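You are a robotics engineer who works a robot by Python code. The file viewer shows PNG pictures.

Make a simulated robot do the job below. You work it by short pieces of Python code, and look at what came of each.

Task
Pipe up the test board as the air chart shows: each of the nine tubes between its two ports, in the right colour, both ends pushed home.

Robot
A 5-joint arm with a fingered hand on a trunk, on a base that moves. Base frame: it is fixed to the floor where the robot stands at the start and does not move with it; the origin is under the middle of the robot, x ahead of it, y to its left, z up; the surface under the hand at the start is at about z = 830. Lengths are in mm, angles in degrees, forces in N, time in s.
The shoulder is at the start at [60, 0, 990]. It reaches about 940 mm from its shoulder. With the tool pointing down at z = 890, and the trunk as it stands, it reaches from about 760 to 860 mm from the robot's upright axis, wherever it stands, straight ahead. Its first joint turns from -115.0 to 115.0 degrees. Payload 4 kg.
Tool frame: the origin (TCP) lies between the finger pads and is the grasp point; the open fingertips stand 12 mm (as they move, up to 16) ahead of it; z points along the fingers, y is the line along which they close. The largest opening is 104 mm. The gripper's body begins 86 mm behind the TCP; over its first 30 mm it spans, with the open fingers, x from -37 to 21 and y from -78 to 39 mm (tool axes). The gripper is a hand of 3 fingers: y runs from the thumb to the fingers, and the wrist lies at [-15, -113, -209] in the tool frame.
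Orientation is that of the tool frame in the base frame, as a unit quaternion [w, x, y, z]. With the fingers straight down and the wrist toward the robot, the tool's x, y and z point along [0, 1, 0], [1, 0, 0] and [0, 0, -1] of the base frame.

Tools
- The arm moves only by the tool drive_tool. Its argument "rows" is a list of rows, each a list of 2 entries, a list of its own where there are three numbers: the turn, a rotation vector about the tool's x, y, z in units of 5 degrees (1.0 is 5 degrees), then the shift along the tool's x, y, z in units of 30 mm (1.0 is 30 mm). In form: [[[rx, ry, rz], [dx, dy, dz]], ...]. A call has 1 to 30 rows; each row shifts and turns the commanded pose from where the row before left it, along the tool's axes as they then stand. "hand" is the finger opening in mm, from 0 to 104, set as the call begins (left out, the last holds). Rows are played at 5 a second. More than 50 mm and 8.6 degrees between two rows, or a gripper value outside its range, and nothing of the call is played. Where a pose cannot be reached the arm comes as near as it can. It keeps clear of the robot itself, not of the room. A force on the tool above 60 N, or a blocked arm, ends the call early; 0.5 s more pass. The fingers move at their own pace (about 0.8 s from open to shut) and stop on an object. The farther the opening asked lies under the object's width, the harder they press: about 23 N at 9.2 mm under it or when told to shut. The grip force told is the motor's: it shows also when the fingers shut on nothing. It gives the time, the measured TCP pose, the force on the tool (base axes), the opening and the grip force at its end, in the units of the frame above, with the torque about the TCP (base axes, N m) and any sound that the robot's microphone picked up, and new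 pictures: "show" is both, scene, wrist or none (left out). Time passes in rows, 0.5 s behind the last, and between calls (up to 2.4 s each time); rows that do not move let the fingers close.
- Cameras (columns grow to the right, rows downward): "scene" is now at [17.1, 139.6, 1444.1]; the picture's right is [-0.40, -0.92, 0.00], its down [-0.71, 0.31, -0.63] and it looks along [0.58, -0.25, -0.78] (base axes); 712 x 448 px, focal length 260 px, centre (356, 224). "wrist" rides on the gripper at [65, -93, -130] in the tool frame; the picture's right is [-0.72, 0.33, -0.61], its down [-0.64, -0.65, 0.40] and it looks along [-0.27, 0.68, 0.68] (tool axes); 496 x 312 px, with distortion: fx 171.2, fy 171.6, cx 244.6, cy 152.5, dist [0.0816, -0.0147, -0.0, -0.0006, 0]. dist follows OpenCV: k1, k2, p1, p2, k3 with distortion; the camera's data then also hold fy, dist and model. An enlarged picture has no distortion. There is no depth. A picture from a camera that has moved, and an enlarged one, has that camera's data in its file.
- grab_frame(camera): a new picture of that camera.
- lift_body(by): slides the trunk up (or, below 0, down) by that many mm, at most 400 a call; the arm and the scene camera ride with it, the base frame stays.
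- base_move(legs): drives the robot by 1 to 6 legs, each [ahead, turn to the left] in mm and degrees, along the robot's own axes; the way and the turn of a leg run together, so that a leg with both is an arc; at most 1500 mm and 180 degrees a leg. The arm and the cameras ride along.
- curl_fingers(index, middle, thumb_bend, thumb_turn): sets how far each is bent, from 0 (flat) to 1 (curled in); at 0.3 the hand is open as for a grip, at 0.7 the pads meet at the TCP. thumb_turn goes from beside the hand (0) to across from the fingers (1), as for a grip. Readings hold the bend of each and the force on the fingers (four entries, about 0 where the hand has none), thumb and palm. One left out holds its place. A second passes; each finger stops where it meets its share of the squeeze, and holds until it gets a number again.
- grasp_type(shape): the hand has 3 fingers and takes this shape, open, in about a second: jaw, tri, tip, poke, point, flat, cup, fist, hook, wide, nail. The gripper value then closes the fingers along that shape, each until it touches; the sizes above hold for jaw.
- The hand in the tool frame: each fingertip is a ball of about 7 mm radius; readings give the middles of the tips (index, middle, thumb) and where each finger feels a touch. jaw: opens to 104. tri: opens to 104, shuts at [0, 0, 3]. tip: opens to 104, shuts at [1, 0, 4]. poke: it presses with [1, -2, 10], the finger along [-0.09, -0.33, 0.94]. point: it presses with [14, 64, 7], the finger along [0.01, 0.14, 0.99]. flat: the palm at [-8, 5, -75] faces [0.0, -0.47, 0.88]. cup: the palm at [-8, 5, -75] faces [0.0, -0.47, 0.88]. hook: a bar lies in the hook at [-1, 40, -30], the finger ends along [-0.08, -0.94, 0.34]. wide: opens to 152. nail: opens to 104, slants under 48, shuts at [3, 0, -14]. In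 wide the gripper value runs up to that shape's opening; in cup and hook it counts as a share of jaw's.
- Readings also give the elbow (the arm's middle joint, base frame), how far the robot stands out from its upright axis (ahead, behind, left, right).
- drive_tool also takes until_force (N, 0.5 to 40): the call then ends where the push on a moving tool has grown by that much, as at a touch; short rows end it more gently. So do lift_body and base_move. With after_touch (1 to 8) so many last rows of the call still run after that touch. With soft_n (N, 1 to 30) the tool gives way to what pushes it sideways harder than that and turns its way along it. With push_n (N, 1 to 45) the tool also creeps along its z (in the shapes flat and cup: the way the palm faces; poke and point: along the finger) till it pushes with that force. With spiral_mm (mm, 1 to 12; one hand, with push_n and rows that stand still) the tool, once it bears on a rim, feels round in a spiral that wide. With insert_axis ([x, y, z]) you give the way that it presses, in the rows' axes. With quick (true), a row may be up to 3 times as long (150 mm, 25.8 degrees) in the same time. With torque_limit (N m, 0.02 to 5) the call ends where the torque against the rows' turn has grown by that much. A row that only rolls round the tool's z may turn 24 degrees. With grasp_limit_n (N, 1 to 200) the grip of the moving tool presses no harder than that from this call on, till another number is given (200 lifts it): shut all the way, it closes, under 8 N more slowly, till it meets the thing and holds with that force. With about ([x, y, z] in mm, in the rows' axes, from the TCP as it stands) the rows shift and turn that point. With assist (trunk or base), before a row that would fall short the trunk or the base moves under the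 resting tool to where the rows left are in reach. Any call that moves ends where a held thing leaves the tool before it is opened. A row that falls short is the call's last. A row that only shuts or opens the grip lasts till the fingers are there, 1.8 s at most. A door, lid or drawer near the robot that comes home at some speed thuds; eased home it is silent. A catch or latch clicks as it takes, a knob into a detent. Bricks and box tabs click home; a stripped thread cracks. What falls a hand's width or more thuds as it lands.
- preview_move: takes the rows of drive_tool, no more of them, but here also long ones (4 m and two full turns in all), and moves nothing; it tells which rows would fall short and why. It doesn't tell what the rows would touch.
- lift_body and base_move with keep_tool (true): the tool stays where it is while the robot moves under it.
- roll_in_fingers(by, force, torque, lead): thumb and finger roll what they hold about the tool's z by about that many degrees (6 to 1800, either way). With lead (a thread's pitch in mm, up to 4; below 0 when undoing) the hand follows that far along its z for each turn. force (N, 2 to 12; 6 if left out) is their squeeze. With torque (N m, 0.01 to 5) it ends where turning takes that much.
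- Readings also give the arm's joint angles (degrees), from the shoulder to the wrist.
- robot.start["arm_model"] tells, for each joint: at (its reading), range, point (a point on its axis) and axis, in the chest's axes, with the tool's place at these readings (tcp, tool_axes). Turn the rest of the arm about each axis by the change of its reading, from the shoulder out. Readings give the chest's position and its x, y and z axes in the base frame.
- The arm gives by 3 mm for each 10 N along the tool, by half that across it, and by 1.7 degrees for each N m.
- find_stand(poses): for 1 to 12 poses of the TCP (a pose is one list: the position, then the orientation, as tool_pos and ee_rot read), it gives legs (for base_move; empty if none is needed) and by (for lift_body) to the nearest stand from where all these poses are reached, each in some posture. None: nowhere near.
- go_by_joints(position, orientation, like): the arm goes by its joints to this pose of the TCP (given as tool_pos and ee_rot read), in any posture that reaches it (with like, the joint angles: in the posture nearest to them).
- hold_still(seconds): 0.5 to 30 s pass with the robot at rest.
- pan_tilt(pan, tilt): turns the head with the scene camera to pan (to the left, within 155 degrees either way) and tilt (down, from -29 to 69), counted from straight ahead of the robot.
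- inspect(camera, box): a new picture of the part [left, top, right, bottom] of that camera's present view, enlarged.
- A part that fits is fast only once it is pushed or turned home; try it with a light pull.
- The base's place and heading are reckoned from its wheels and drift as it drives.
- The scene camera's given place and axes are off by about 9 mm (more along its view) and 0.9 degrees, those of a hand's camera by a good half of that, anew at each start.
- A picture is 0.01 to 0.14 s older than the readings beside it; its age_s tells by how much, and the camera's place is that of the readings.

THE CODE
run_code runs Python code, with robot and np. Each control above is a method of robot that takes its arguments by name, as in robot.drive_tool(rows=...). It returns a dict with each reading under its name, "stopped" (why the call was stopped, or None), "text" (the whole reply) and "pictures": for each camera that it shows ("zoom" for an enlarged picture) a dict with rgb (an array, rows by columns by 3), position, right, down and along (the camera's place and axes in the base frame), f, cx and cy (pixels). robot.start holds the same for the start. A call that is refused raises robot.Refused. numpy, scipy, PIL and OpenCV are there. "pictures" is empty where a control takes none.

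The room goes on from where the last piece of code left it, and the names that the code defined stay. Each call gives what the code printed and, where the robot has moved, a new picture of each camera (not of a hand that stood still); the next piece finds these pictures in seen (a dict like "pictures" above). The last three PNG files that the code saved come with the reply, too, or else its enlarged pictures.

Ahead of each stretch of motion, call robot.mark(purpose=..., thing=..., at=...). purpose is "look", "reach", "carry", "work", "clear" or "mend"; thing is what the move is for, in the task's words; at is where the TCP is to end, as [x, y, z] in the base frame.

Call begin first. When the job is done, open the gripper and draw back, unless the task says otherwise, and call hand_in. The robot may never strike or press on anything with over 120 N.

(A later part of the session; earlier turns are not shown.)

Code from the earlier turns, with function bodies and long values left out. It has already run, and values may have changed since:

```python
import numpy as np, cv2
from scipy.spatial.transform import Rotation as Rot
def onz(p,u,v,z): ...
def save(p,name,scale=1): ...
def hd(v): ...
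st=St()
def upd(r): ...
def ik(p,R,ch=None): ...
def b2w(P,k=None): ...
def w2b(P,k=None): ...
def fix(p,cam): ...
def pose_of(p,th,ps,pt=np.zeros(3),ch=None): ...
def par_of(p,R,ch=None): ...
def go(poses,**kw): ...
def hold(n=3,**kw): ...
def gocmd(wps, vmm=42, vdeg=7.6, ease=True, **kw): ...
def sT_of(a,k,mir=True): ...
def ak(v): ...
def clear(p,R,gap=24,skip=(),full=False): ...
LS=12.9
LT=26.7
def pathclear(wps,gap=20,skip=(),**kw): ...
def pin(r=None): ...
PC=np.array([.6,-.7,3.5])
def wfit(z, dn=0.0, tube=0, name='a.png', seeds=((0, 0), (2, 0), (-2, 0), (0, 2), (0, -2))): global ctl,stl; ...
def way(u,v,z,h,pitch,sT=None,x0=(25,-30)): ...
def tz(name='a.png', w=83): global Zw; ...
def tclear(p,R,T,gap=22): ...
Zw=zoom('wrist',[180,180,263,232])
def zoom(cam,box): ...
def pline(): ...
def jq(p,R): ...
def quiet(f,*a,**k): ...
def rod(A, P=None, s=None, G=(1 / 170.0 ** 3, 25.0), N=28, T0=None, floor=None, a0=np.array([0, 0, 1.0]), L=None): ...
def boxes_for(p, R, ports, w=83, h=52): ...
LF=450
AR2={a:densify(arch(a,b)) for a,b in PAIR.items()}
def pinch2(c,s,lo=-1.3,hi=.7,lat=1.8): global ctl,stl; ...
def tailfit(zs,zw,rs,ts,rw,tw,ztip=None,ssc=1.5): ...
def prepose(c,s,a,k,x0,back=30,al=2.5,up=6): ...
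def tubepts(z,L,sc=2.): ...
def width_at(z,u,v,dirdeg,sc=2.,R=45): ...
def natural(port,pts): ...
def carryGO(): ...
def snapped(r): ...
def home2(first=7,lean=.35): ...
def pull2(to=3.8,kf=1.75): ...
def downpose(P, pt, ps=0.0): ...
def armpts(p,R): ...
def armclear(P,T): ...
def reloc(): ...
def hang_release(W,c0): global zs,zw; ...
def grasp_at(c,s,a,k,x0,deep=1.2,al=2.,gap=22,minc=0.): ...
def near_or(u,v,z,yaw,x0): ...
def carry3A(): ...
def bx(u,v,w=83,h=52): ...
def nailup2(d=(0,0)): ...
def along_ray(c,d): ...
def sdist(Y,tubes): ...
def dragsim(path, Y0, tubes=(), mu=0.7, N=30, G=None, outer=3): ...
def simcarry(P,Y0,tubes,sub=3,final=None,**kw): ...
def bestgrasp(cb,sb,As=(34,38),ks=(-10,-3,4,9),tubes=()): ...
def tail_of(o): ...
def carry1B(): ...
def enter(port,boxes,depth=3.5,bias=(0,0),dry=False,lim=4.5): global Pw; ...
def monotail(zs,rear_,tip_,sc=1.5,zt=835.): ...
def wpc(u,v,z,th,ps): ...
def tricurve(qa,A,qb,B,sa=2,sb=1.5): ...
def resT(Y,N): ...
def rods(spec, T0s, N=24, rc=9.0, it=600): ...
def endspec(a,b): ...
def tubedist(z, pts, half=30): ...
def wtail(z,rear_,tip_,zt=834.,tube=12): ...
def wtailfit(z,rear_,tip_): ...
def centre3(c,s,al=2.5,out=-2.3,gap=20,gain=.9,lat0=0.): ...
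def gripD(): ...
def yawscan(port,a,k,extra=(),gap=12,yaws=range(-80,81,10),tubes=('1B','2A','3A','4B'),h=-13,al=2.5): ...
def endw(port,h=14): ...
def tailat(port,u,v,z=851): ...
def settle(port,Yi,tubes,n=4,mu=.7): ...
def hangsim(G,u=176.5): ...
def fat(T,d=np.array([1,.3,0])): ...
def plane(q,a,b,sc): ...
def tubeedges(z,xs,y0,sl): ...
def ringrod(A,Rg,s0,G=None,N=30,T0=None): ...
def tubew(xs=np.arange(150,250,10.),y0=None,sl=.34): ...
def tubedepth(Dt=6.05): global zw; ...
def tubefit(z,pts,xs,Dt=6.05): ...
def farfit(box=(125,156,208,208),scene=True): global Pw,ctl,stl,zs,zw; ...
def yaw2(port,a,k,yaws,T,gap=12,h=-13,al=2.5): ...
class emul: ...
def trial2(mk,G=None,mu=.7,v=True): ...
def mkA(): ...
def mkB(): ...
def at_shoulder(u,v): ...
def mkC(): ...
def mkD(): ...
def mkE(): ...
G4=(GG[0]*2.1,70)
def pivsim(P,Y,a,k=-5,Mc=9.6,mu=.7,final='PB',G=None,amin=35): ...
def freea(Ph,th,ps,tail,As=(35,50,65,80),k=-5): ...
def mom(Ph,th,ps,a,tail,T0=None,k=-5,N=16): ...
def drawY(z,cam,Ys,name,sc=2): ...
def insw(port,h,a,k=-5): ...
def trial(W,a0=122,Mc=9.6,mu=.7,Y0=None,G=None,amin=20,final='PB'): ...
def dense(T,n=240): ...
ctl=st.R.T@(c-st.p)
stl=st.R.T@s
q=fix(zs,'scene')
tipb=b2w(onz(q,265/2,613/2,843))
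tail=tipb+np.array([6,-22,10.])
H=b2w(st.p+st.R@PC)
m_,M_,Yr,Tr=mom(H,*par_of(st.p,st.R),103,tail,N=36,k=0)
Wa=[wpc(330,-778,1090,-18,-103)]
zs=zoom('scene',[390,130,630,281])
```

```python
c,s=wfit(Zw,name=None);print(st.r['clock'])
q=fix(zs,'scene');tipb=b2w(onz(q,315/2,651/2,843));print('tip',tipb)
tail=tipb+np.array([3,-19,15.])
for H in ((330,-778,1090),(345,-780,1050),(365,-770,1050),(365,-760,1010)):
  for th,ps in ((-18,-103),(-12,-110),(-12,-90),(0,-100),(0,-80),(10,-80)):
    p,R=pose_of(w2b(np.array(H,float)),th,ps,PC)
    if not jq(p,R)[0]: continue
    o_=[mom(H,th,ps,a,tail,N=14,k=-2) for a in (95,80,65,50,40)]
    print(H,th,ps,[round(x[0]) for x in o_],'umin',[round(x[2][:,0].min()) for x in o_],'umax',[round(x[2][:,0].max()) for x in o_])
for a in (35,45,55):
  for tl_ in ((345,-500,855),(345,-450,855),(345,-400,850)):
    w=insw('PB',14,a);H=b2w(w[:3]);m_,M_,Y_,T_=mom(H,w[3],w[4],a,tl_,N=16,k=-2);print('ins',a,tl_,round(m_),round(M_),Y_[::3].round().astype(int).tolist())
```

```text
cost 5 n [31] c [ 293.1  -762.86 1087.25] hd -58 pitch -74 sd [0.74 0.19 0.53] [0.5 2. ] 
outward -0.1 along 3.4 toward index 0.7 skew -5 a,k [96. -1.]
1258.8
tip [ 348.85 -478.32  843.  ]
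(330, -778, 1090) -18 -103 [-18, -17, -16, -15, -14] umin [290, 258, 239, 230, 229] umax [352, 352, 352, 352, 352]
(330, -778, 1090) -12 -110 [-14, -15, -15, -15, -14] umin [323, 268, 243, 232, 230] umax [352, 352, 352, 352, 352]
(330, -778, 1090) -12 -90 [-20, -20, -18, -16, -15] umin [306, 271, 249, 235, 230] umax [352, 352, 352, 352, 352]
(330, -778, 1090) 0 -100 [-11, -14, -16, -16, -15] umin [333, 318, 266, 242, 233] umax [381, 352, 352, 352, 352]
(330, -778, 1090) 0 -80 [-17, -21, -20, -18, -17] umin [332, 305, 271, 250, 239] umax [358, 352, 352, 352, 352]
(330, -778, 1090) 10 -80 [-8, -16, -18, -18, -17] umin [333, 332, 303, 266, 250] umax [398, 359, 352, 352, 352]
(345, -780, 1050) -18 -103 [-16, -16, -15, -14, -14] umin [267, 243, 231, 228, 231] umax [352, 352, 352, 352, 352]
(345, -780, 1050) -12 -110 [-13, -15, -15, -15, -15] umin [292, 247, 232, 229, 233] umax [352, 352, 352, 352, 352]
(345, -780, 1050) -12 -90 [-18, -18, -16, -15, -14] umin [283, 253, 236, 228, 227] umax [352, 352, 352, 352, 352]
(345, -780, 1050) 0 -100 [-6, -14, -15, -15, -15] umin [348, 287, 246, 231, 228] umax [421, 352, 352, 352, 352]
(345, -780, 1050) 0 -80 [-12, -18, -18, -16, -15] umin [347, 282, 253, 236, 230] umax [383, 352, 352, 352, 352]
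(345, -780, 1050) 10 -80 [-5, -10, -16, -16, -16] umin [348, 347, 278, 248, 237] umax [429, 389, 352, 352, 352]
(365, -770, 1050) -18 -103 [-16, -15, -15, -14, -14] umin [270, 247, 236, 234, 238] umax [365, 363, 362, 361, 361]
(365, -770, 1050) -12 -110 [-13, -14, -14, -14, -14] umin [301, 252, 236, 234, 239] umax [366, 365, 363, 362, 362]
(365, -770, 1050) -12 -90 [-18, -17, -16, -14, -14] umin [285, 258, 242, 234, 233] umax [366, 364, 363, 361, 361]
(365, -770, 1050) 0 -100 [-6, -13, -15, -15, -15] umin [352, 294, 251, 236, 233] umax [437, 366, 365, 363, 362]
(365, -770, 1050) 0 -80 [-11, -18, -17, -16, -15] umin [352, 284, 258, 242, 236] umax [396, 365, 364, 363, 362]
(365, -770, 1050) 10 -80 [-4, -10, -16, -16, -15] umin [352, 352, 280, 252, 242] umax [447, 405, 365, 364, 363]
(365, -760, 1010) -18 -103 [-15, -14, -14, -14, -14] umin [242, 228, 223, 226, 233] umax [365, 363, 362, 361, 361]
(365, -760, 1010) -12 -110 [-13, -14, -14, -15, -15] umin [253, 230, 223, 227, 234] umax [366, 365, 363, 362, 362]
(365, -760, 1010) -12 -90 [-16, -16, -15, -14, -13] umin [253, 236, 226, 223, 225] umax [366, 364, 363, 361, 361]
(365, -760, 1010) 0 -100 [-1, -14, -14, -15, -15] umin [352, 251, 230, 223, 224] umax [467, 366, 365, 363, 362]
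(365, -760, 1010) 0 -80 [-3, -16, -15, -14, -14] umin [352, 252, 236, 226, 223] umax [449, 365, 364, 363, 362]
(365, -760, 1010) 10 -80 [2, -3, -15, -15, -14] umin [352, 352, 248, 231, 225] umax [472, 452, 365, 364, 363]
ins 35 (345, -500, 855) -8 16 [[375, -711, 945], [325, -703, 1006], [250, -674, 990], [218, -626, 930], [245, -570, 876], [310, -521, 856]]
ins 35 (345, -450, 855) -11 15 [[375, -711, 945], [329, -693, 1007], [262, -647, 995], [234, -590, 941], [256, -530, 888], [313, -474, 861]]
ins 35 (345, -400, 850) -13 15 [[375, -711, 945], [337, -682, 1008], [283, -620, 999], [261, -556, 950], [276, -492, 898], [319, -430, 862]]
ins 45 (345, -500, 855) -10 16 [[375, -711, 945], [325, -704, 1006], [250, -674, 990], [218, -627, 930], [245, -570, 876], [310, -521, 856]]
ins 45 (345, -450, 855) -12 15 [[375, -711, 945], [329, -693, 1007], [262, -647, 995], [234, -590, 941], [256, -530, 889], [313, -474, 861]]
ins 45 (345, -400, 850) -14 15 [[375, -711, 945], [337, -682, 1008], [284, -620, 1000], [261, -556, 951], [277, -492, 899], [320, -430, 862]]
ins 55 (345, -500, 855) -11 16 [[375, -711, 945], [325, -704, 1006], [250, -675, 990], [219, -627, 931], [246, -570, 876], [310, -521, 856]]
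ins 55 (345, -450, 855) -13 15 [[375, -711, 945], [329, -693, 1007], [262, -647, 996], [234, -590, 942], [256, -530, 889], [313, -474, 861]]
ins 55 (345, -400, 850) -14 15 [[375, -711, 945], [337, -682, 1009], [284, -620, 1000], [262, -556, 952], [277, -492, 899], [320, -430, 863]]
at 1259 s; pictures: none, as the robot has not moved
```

```python
for v in (-380,-420,-460,-500,-530):
  for z0 in (0,60,140):
    A_=np.array([376,-711,945.+z0]);P_=np.array([376,v,858.]);Y_,T_,M_=rod(A_,P_,G=G4,N=20)
    M0=np.cross([0,0,1.],T_[0])*2/(LF/20)*1000
    print(v,z0,'M %.1f'%M0[0],'apex',Y_[np.argmax(Y_[:,2])].round(),'tail pitch %.0f'%np.degrees(np.arcsin(T_[-1][2])),'hd %.0f'%hd(T_[-1]))
for a in (96,85,75,65,55,45,38):
    w=way(335,-775,1080,-95,-82,sT_of(a,-2),x0=(10,-70));p,R=pose_of(w[:3],w[3],w[4]);wi=insw('PB',14,a,-2);pi,Ri=pose_of(wi[:3],wi[3],wi[4])
    print(a,w[3:].round(),jq(p,R),'m',round(mom(b2w(w[:3]),w[3],w[4],a,tail,N=14,k=-2)[0]),'| ins',wi[3:].round(),jq(pi,Ri),clear(pi,Ri,12,('PB',)),tclear(pi,Ri,AR2['2A'],12))
```

```text
-380 0 M -8.8 apex [ 376. -610. 1043.] tail pitch -52 hd 90
-380 60 M -13.9 apex [ 376. -639. 1077.] tail pitch -50 hd 90
-380 140 M -28.4 apex [ 376. -664. 1124.] tail pitch -44 hd 90
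-420 0 M -7.1 apex [ 376. -596. 1056.] tail pitch -71 hd 90
-420 60 M -11.4 apex [ 376. -623. 1089.] tail pitch -69 hd 90
-420 140 M -20.4 apex [ 376. -649. 1137.] tail pitch -59 hd 90
-460 0 M -6.1 apex [ 376. -603. 1065.] tail pitch -88 hd 90
-460 60 M -10.2 apex [ 376. -605. 1096.] tail pitch -86 hd 90
-460 140 M -17.4 apex [ 376. -654. 1144.] tail pitch -76 hd 90
-500 0 M -5.9 apex [ 376. -606. 1069.] tail pitch -76 hd -90
-500 60 M -9.9 apex [ 376. -607. 1099.] tail pitch -77 hd -90
-500 140 M -16.2 apex [ 376. -633. 1148.] tail pitch -89 hd -90
-530 0 M -6.2 apex [ 376. -605. 1069.] tail pitch -63 hd -90
-530 60 M -10.1 apex [ 376. -607. 1099.] tail pitch -65 hd -90
-530 140 M -15.9 apex [ 376. -634. 1149.] tail pitch -78 hd -90
96 [  -7. -100.] (True, [55, 34, 142, -93, -100]) m -13 | ins [ -6. -92.] (True, [47, 61, 127, -104, -92]) (9.9, [5.0, 37.0, -56.0]) (12, [5.0, 37.0, -56.0])
85 [  1. -93.] (True, [55, 25, 144, -78, -93]) m -13 | ins [  3. -85.] (True, [47, 53, 131, -92, -85]) (16.7, [5.0, 37.0, -56.0]) (12, [5.0, 37.0, -56.0])
75 [  9. -87.] (True, [55, 18, 143, -62, -87]) m -13 | ins [ 11. -79.] (True, [48, 47, 133, -79, -79]) (24.3, [4.0, 38.0, -47.0]) (12, [5.0, 37.0, -56.0])
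65 [ 17. -81.] (True, [55, 13, 141, -47, -81]) m -13 | ins [ 18. -73.] (True, [48, 40, 133, -65, -73]) (32.1, [4.0, 38.0, -47.0]) (11, [5.0, 36.0, -64.0])
55 [ 25. -74.] (True, [56, 9, 138, -33, -74]) m -13 | ins [ 26. -66.] (True, [48, 36, 132, -51, -66]) (39.9, [4.0, 39.0, -39.0]) (11, [6.0, 35.0, -72.0])
45 [ 32. -67.] (True, [56, 8, 133, -20, -67]) m -14 | ins [ 33. -57.] (True, [49, 32, 129, -38, -57]) (48.2, [3.0, 40.0, -31.0]) (12, [6.0, 35.0, -72.0])
38 [ 36. -61.] (True, [56, 8, 130, -11, -61]) m -15 | ins [ 37. -51.] (True, [49, 31, 127, -30, -51]) (54.5, [3.0, 40.0, -31.0]) (18, [-3.0, 26.0, -82.0])
at 1259 s; pictures: none, as the robot has not moved
```

```python
def slow(w,n,**kw):
    p0,R0=st.cmd if st.cmd is not None else (st.p,st.R);w0=np.r_[p0,par_of(p0,R0)]
    P=[pose_of(*(lambda x:(x[:3],x[3],x[4]))(w0+(w-w0)*t)) for t in np.arange(1,n+1)/n]
    assert all(ik(*x)[2] for x in P),[jq(*x) for x in P]
    pm,Rm=st.p,st.R;st.p,st.R=p0,R0
    r=go(P,**kw);st.cmd=P[-1] if not r['stopped'] else None;return r
def refit(a,k=-2,name=None):
    global ctl,stl
    stl=sT_of(a,k);ctl=PC+3.3*stl;tz('b.png');return wfit(Zw,name=name)
w=way(338,-772,1078,-95,-82,sT_of(83,-2),x0=(10,-70));print(w)
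robot.mark(purpose='mend',thing='white tube 2B - PUSHER BACK: turn the hand round the plug',at=w[:3].tolist())
slow(w,30);pin();c,s=refit(84,name='a.png');zs=zoom('scene',[390,130,630,281]);save(zs,'c.png',2)
```

```text
[ 303.55 -754.84 1078.      3.04  -92.09]
t 1266 stop None pos [ 301.6 -756.5 1076.9] err [-1.95 -1.66 -1.1 ] rot err 0.5 F [-0.1, -0.2, -0.6] gap 7.0 grip 11.8
t 1265.6 F 11.2 11.0 tips [1.5 8.9 3.3] [  1.6 -12.2   2.6] dist 21.1 axis pt [ 2.1  -0.57  2.98] bias [ 0.5  -0.04  0.06]
cost 4 n [29] c [ 302.27 -759.72 1071.92] hd -132 pitch -84 sd [0.76 0.25 0.19] [2.5 0.3] 
outward -0.1 along 3.7 toward index 0.5 skew -2 a,k [87. -2.]
at 1268 s; pictures: scene, wrist, b.png, a.png, c.png
```

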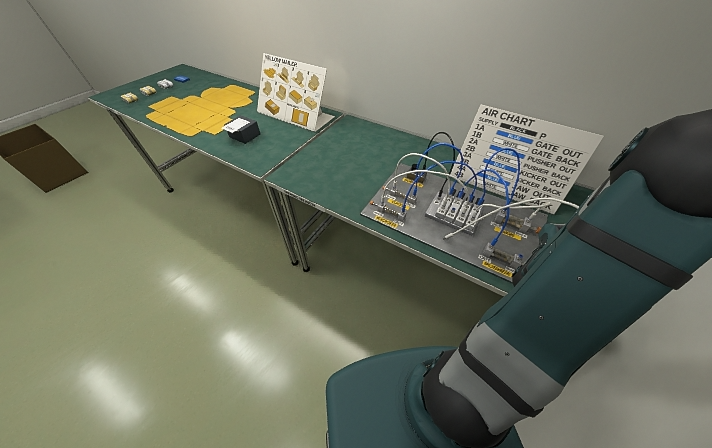

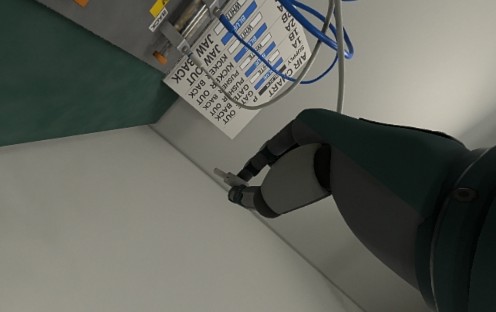

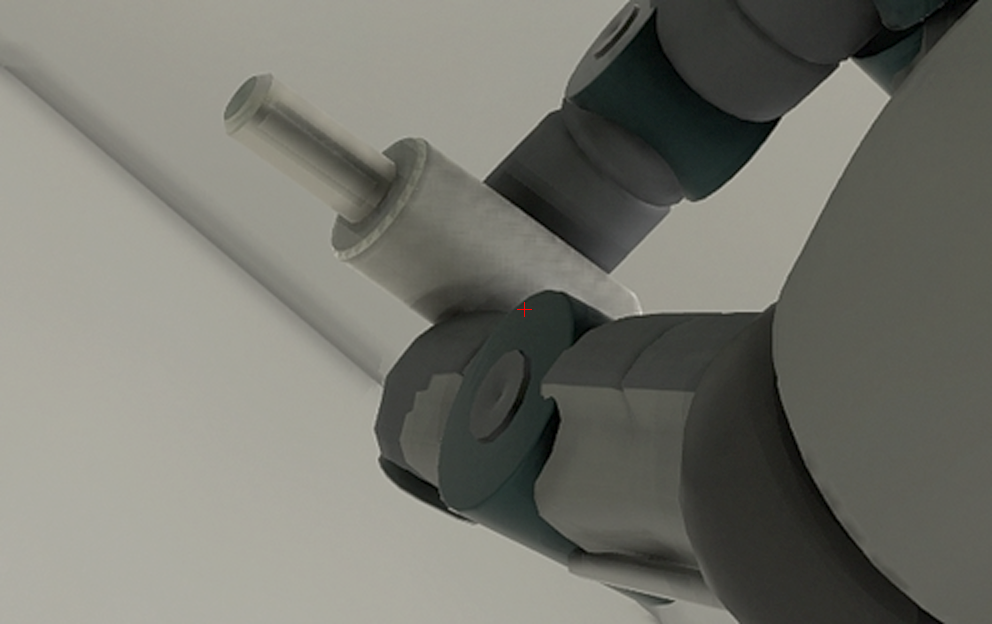

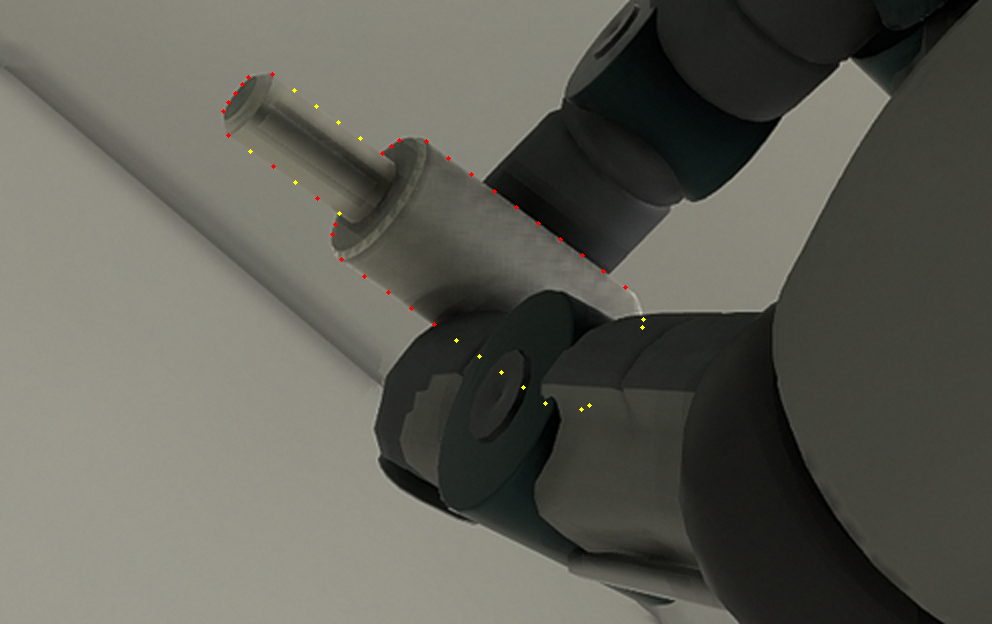

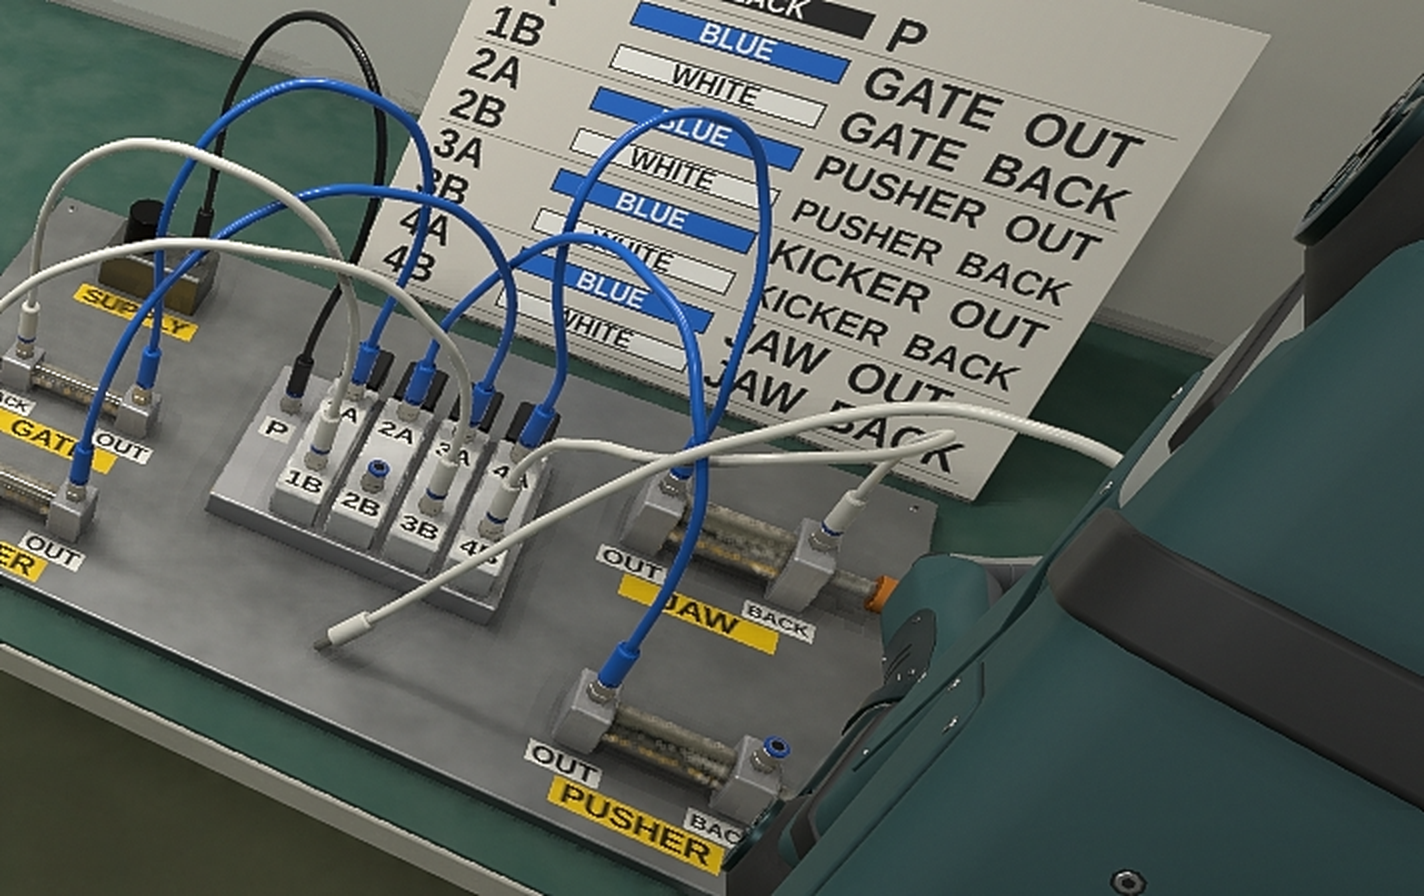

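```python
for i in range(2):
    a_=ak(stl)[0];w=way(340,-770,1080,-60,-83,sT_of(a_-13,-2),x0=(10,-70));print(w.round())
    robot.mark(purpose='mend',thing='white tube 2B - PUSHER BACK: turn the hand round the plug',at=w[:3].tolist())
    slow(w,30);pin();c,s=refit(a_-12,name='a.png')
zs=zoom('scene',[390,130,630,281]);save(zs,'c.png',2)
```

```text
[ 306. -753. 1080.    6.  -84.]
t 1274 stop None pos [ 303.7 -753.8 1080.2] err [-1.94 -0.87  0.2 ] rot err 0.3 F [-0.6, 0.7, -0.1] gap 7.0 grip 11.3
t 1274.4 F 11.1 11.2 tips [1.5 8.9 3.3] [  1.6 -12.2   2.6] dist 21.1 axis pt [ 0.32 -0.62  3.7 ] bias [-1.26 -0.04  0.8 ]
cost 7 n [38] c [ 304.51 -757.4  1074.04] hd -69 pitch -76 sd [0.55 0.22 0.2 ] [0.6 2.3] 
outward -0.5 along 4.4 toward index 0.0 skew -4 a,k [68. -4.]
[ 306. -753. 1080.   21.  -71.]
t 1281 stop None pos [ 304.4 -754.5 1082.4] err [-1.24 -1.57  2.4 ] rot err 0.4 F [0.4, 0.1, 1.3] gap 7.0 grip 11.9
t 1280.8 F 11.0 11.0 tips [1.5 8.9 3.3] [  1.6 -12.2   2.6] dist 21.1 axis pt [ 1.26 -1.08  2.8 ] bias [-0.38  0.05 -0.21]
cost 4 n [36] c [ 304.41 -756.73 1075.81] hd -65 pitch -86 sd [0.55 0.27 0.14] [1.8 0.7] 
outward -0.6 along 4.0 toward index 0.3 skew -1 a,k [58. -2.]
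at 1281 s; pictures: scene, wrist, b.png, a.png, c.png
```

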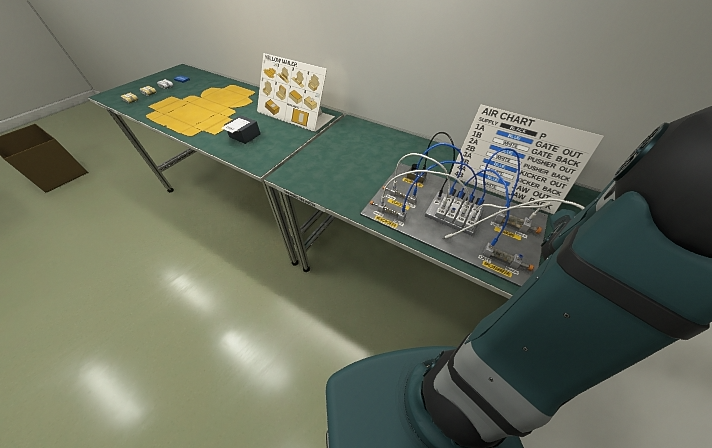

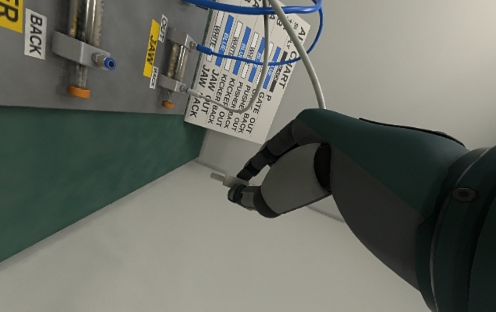

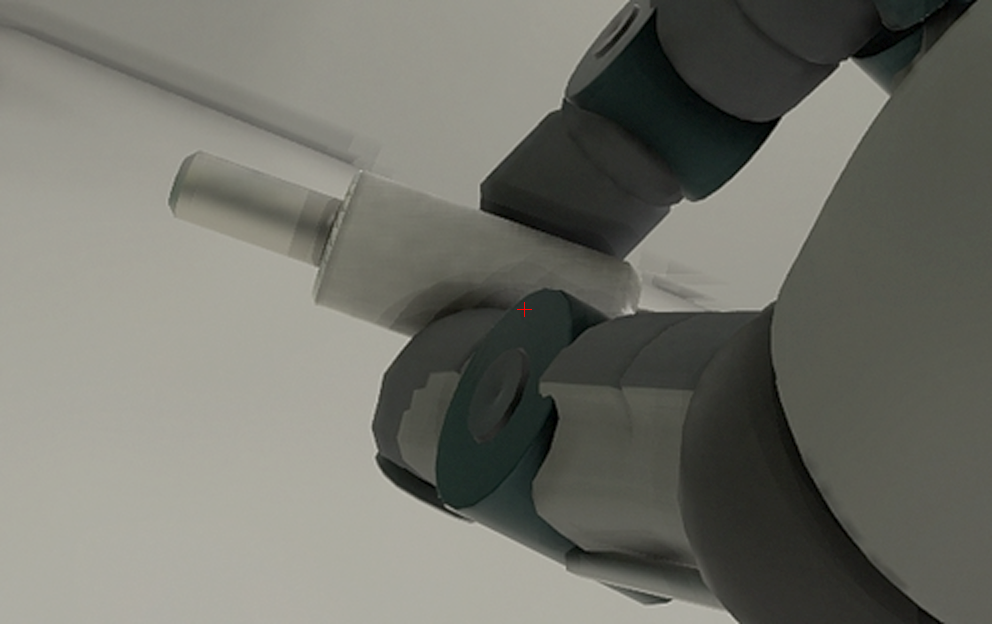

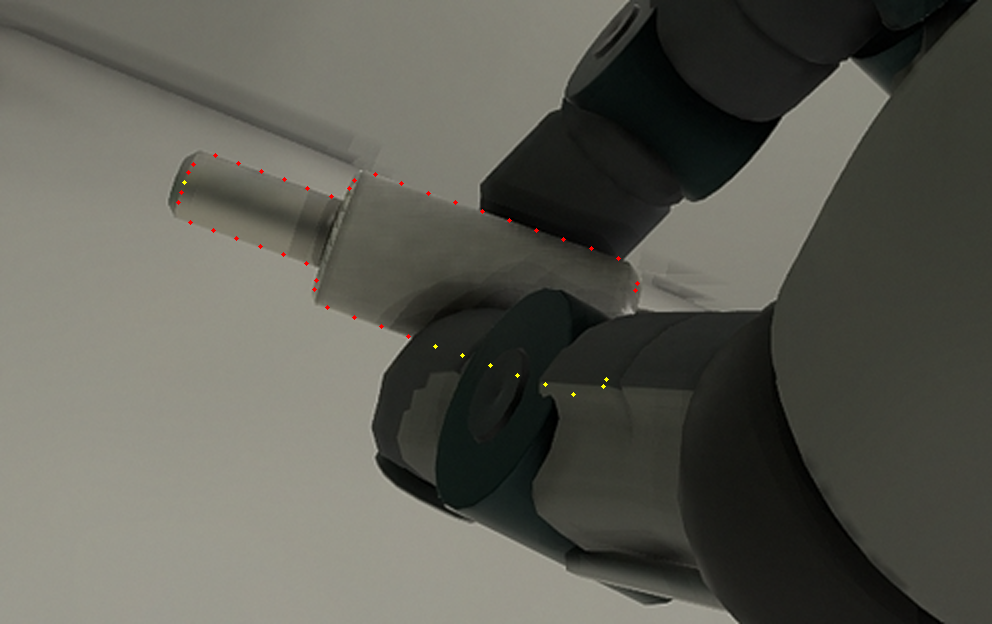

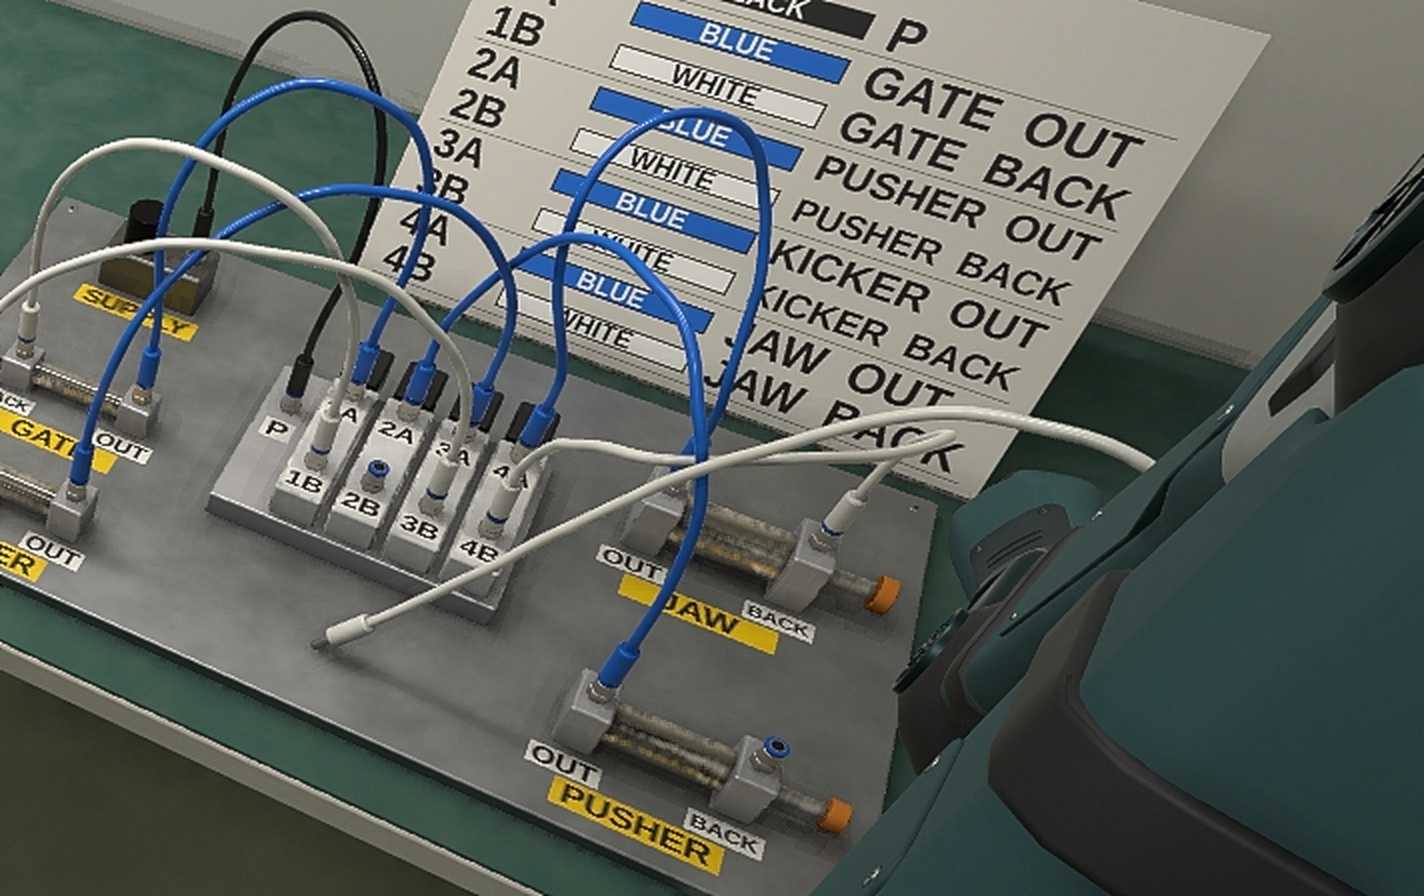

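```python
gripD()
q=fix(zs,'scene');tipb=b2w(onz(q,313/2,647/2,843));print('tip',tipb)
tail=tipb+np.array([0,-17,18.]);H=b2w(st.p+st.R@PC)
m_,M_,Yr,Tr=mom(H,*par_of(st.p,st.R),58,tail,N=36,k=-2);drawY(zs,'scene',[(Yr,(255,0,0))],'a.png');print(Yr[::4].round(),Tr[-1],m_)
Yr2=Yr.copy();Yr2[-1]=Yr[-2]+Tr[-1]*(LS+LT*.8);Ynow=Yr2
s50=sT_of(52,-2)
for hh,pp in ((-150,-80),(180,-80),(-95,-89)):
  for mu in (.7,1.0):
    W=[way(368,-738,1030,hh,pp,s50,x0=(25,-65)),insw('PB',45,51,-2),insw('PB',14,50,-2)]
    P,o=trial(W,a0=52,Mc=99,mu=mu);print(o[-1][0][::4].round().astype(int).tolist())
```

```text
marker -0.65 yc -1.65 D -0.5
tip [ 351.13 -476.31  843.  ]
[[ 341. -776. 1088.]
 [ 338. -752. 1130.]
 [ 335. -704. 1140.]
 [ 333. -658. 1123.]
 [ 333. -620. 1090.]
 [ 334. -591. 1049.]
 [ 337. -566. 1006.]
 [ 340. -544.  961.]
 [ 344. -522.  917.]
 [ 350. -499.  872.]] [ 0.11  0.45 -0.89] -16.551590601240438
n 7 unreach [] clear 44.0 arch 11
 a [52, 52, 52, 52, 52, 52, 52]
 m [-14, -9, -8, -4, -6, -3, -3]
 tail [(353, -491, 859), (363, -482, 858), (344, -409, 847)]
 end [ 340. -396.  844.] hd 145 p -10
[[376, -711, 917], [387, -697, 963], [412, -663, 987], [437, -620, 985], [452, -578, 965], [455, -538, 935], [445, -500, 903], [422, -465, 876], [389, -433, 857], [350, -404, 846]]
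n 7 unreach [] clear 44.0 arch 11
 a [52, 52, 52, 52, 52, 52, 52]
 m [-14, -9, -7, -4, -3, 0, 1]
 tail [(352, -491, 859), (363, -483, 858), (370, -481, 853)]
 end [ 370. -479.  853.] hd 172 p -37
[[376, -711, 917], [385, -705, 965], [411, -685, 1003], [442, -651, 1022], [467, -609, 1019], [479, -565, 997], [472, -529, 964], [450, -503, 928], [418, -488, 893], [380, -480, 861]]
n 7 unreach [] clear 44.0 arch 11
 a [52, 52, 52, 52, 52, 52, 52]
 m [-14, -10, -8, -2, 0, 2, 2]
 tail [(353, -491, 859), (370, -487, 851), (368, -480, 849)]
 end [ 368. -477.  849.] hd 162 p -22
[[376, -711, 917], [389, -705, 965], [421, -686, 997], [459, -656, 1006], [488, -618, 993], [498, -578, 965], [488, -543, 931], [460, -516, 900], [422, -496, 875], [379, -481, 854]]
n 7 unreach [] clear 44.0 arch 11
 a [52, 52, 52, 52, 52, 52, 52]
 m [-14, -10, -8, -2, 1, 2, 3]
 tail [(353, -491, 859), (371, -488, 850), (370, -486, 849)]
 end [ 369. -484.  849.] hd 162 p -22
[[376, -711, 917], [389, -706, 965], [421, -688, 997], [460, -659, 1007], [490, -622, 994], [501, -583, 965], [490, -548, 931], [462, -522, 900], [423, -503, 875], [380, -488, 854]]
n 6 unreach [] clear 44.0 arch 11
 a [52, 52, 52, 52, 52, 52]
 m [-15, -10, -9, -8, -10, -12]
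 tail [(349, -490, 859), (339, -410, 855)]
 end [ 319. -338.  845.] hd 118 p -11
[[376, -711, 917], [379, -693, 963], [385, -650, 986], [390, -601, 982], [391, -556, 962], [388, -514, 934], [379, -475, 905], [366, -434, 879], [347, -392, 860], [325, -349, 847]]
n 6 unreach [] clear 44.0 arch 11
 a [52, 52, 52, 52, 52, 52]
 m [-15, -11, -7, -5, -6, -5]
 tail [(349, -490, 859), (363, -480, 858)]
 end [ 368. -477.  852.] hd -180 p -37
[[376, -711, 917], [385, -704, 965], [408, -680, 1003], [437, -644, 1021], [460, -601, 1019], [471, -557, 999], [467, -519, 966], [447, -493, 929], [416, -480, 892], [378, -477, 859]]
at 1281 s; pictures: a.png
```

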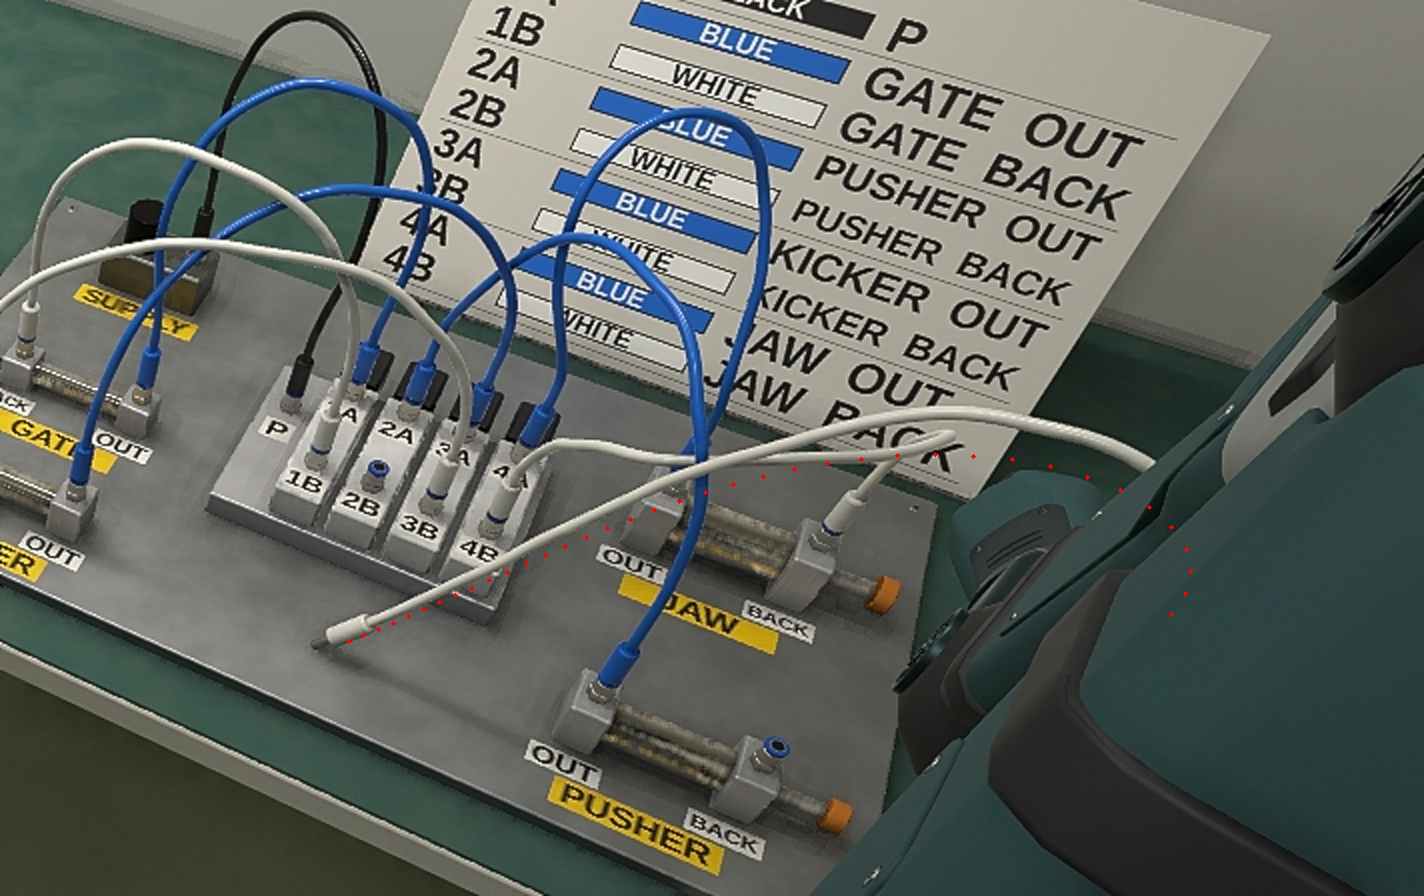

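```python
c,s=quiet(refit,58);ctl=ctl+.8*stl
def turned(da):
    global ctl,stl
    Rr=Rot.from_rotvec([0,np.radians(da),0]).as_matrix();ctl=PC+Rr@(ctl-PC);stl=Rr@stl
turned(-5);print(ak(stl))
W=[way(366,-738,1030,-150,-84,stl,x0=(25,-65)),endw('PB',48),endw('PB',13)]
P=pathclear(W,12,skip=('PB',));print([tclear(p,R,AR2['2A'],12)[0] for p,R in P])
print(boxes_for(*P[-1],['PB','PO','JB','JO']))
robot.mark(purpose='carry',thing='white tube 2B - PUSHER BACK, plug to PUSHER BACK',at=W[-1][:3].tolist())
r=gocmd(W,vmm=24,vdeg=5,grasp_limit_n=14);pin();tz('b.png');c,s=wfit(Zw)
zs=zoom('scene',[390,130,630,281]);save(zs,'c.png',2)
```

```text
(np.float64(57.461345846437496), np.float64(-5.093276908690235))
n 6 all ok True qmin [ 48.  13.   0. 133.   0. -58. -71.] qmax [ 54.  37.   0. 137.   0. -35. -65.]
[172.6, 140.4, 108.1, 75.9, 52.6, 42.0]
[100, 70, 42, 20, 14, 12]
{'PB': (array([196., 174.]), 186), 'PO': (array([216.,  85.]), 179), 'JB': (array([233., 154.]), 351), 'JO': (array([245., 110.]), 348)}
t 1283 stop None pos [ 339.4 -695.6  939.7] err [-4.14 -2.07  0.46] rot err 0.4 F [-0.6, -0.1, -0.3] gap 6.7 grip 14.4
t 1283.2 F 13.2 13.2 tips [0.6 8.8 4.1] [  1.6 -12.2   2.6] dist 21.1 axis pt [ 1.63 -1.17  4.22] bias [0.66 0.06 0.94]
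cost 4 n [36] c [ 339.6  -697.1   932.87] hd 100 pitch -84 sd [0.59 0.22 0.16] [2.1 0.2] 
outward -0.6 along 4.2 toward index 0.2 skew -3 a,k [63. -2.]
at 1284 s; pictures: scene, wrist, b.png, a.png, c.png
```

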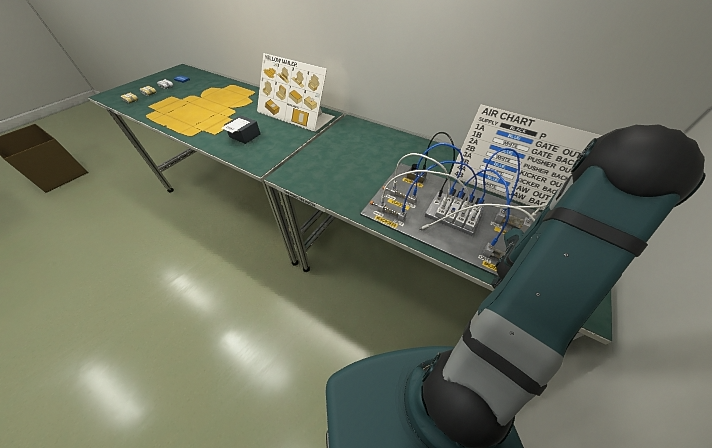

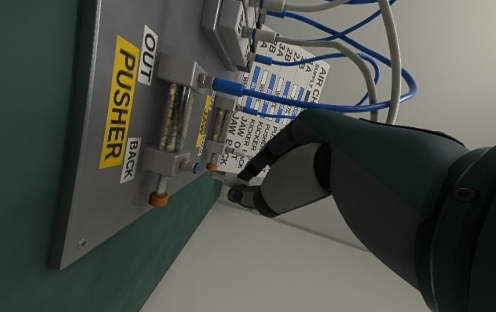

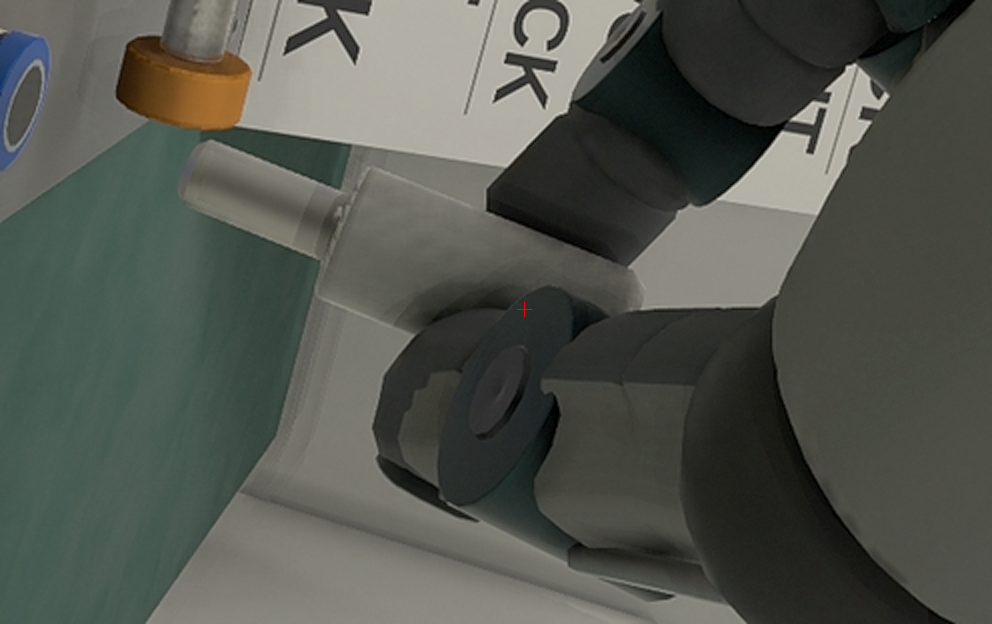

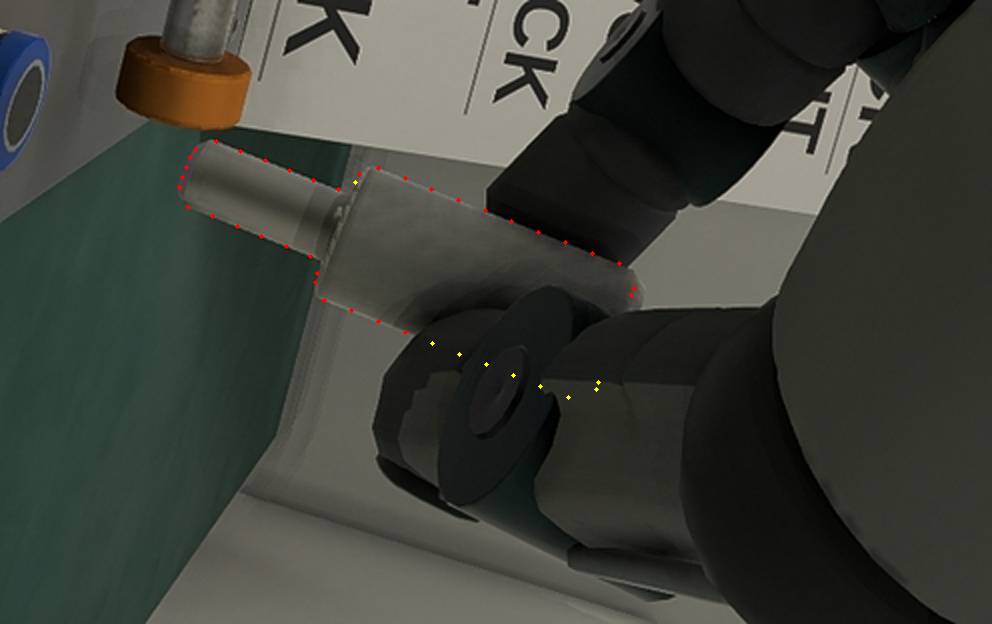

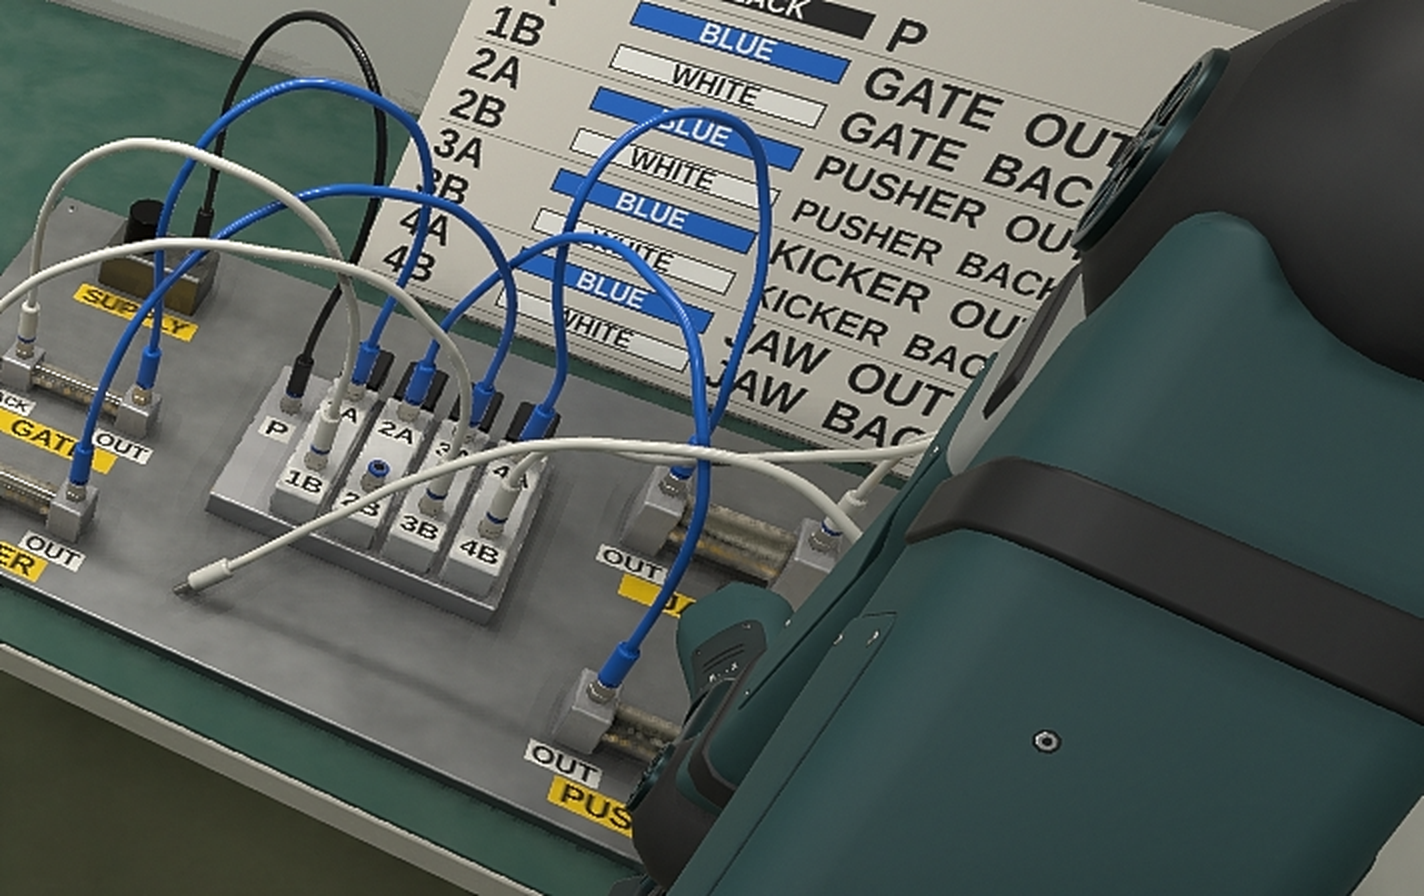

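```python
a1_=ak(stl)[0];t1_=st.r['clock']
r=upd(robot.hold_still(seconds=3));tz('b.png');c,s=wfit(Zw,name=None);print(r['clock']-t1_,ak(stl)[0]-a1_);pin()
zs=zoom('scene',[390,130,630,281]);save(zs,'c.png',2)
q=fix(zs,'scene');tipb=b2w(onz(q,175/2,592/2,843));print('tip',tipb)
```

```text
cost 4 n [37] c [ 340.27 -697.49  932.93] hd 105 pitch -85 sd [0.61 0.23 0.16] [2.  0.2] 
outward -0.3 along 4.1 toward index 0.2 skew -4 a,k [62. -3.]
4.0 -0.8103779474792319
t 1287.2 F 13.2 13.1 tips [0.6 8.8 4.1] [  1.6 -12.2   2.6] dist 21.1 axis pt [ 1.  -1.   3.1] bias [-0.01  0.01 -0.3 ]
tip [ 347.41 -389.74  843.  ]
at 1287 s; pictures: scene, wrist, b.png, c.png
```

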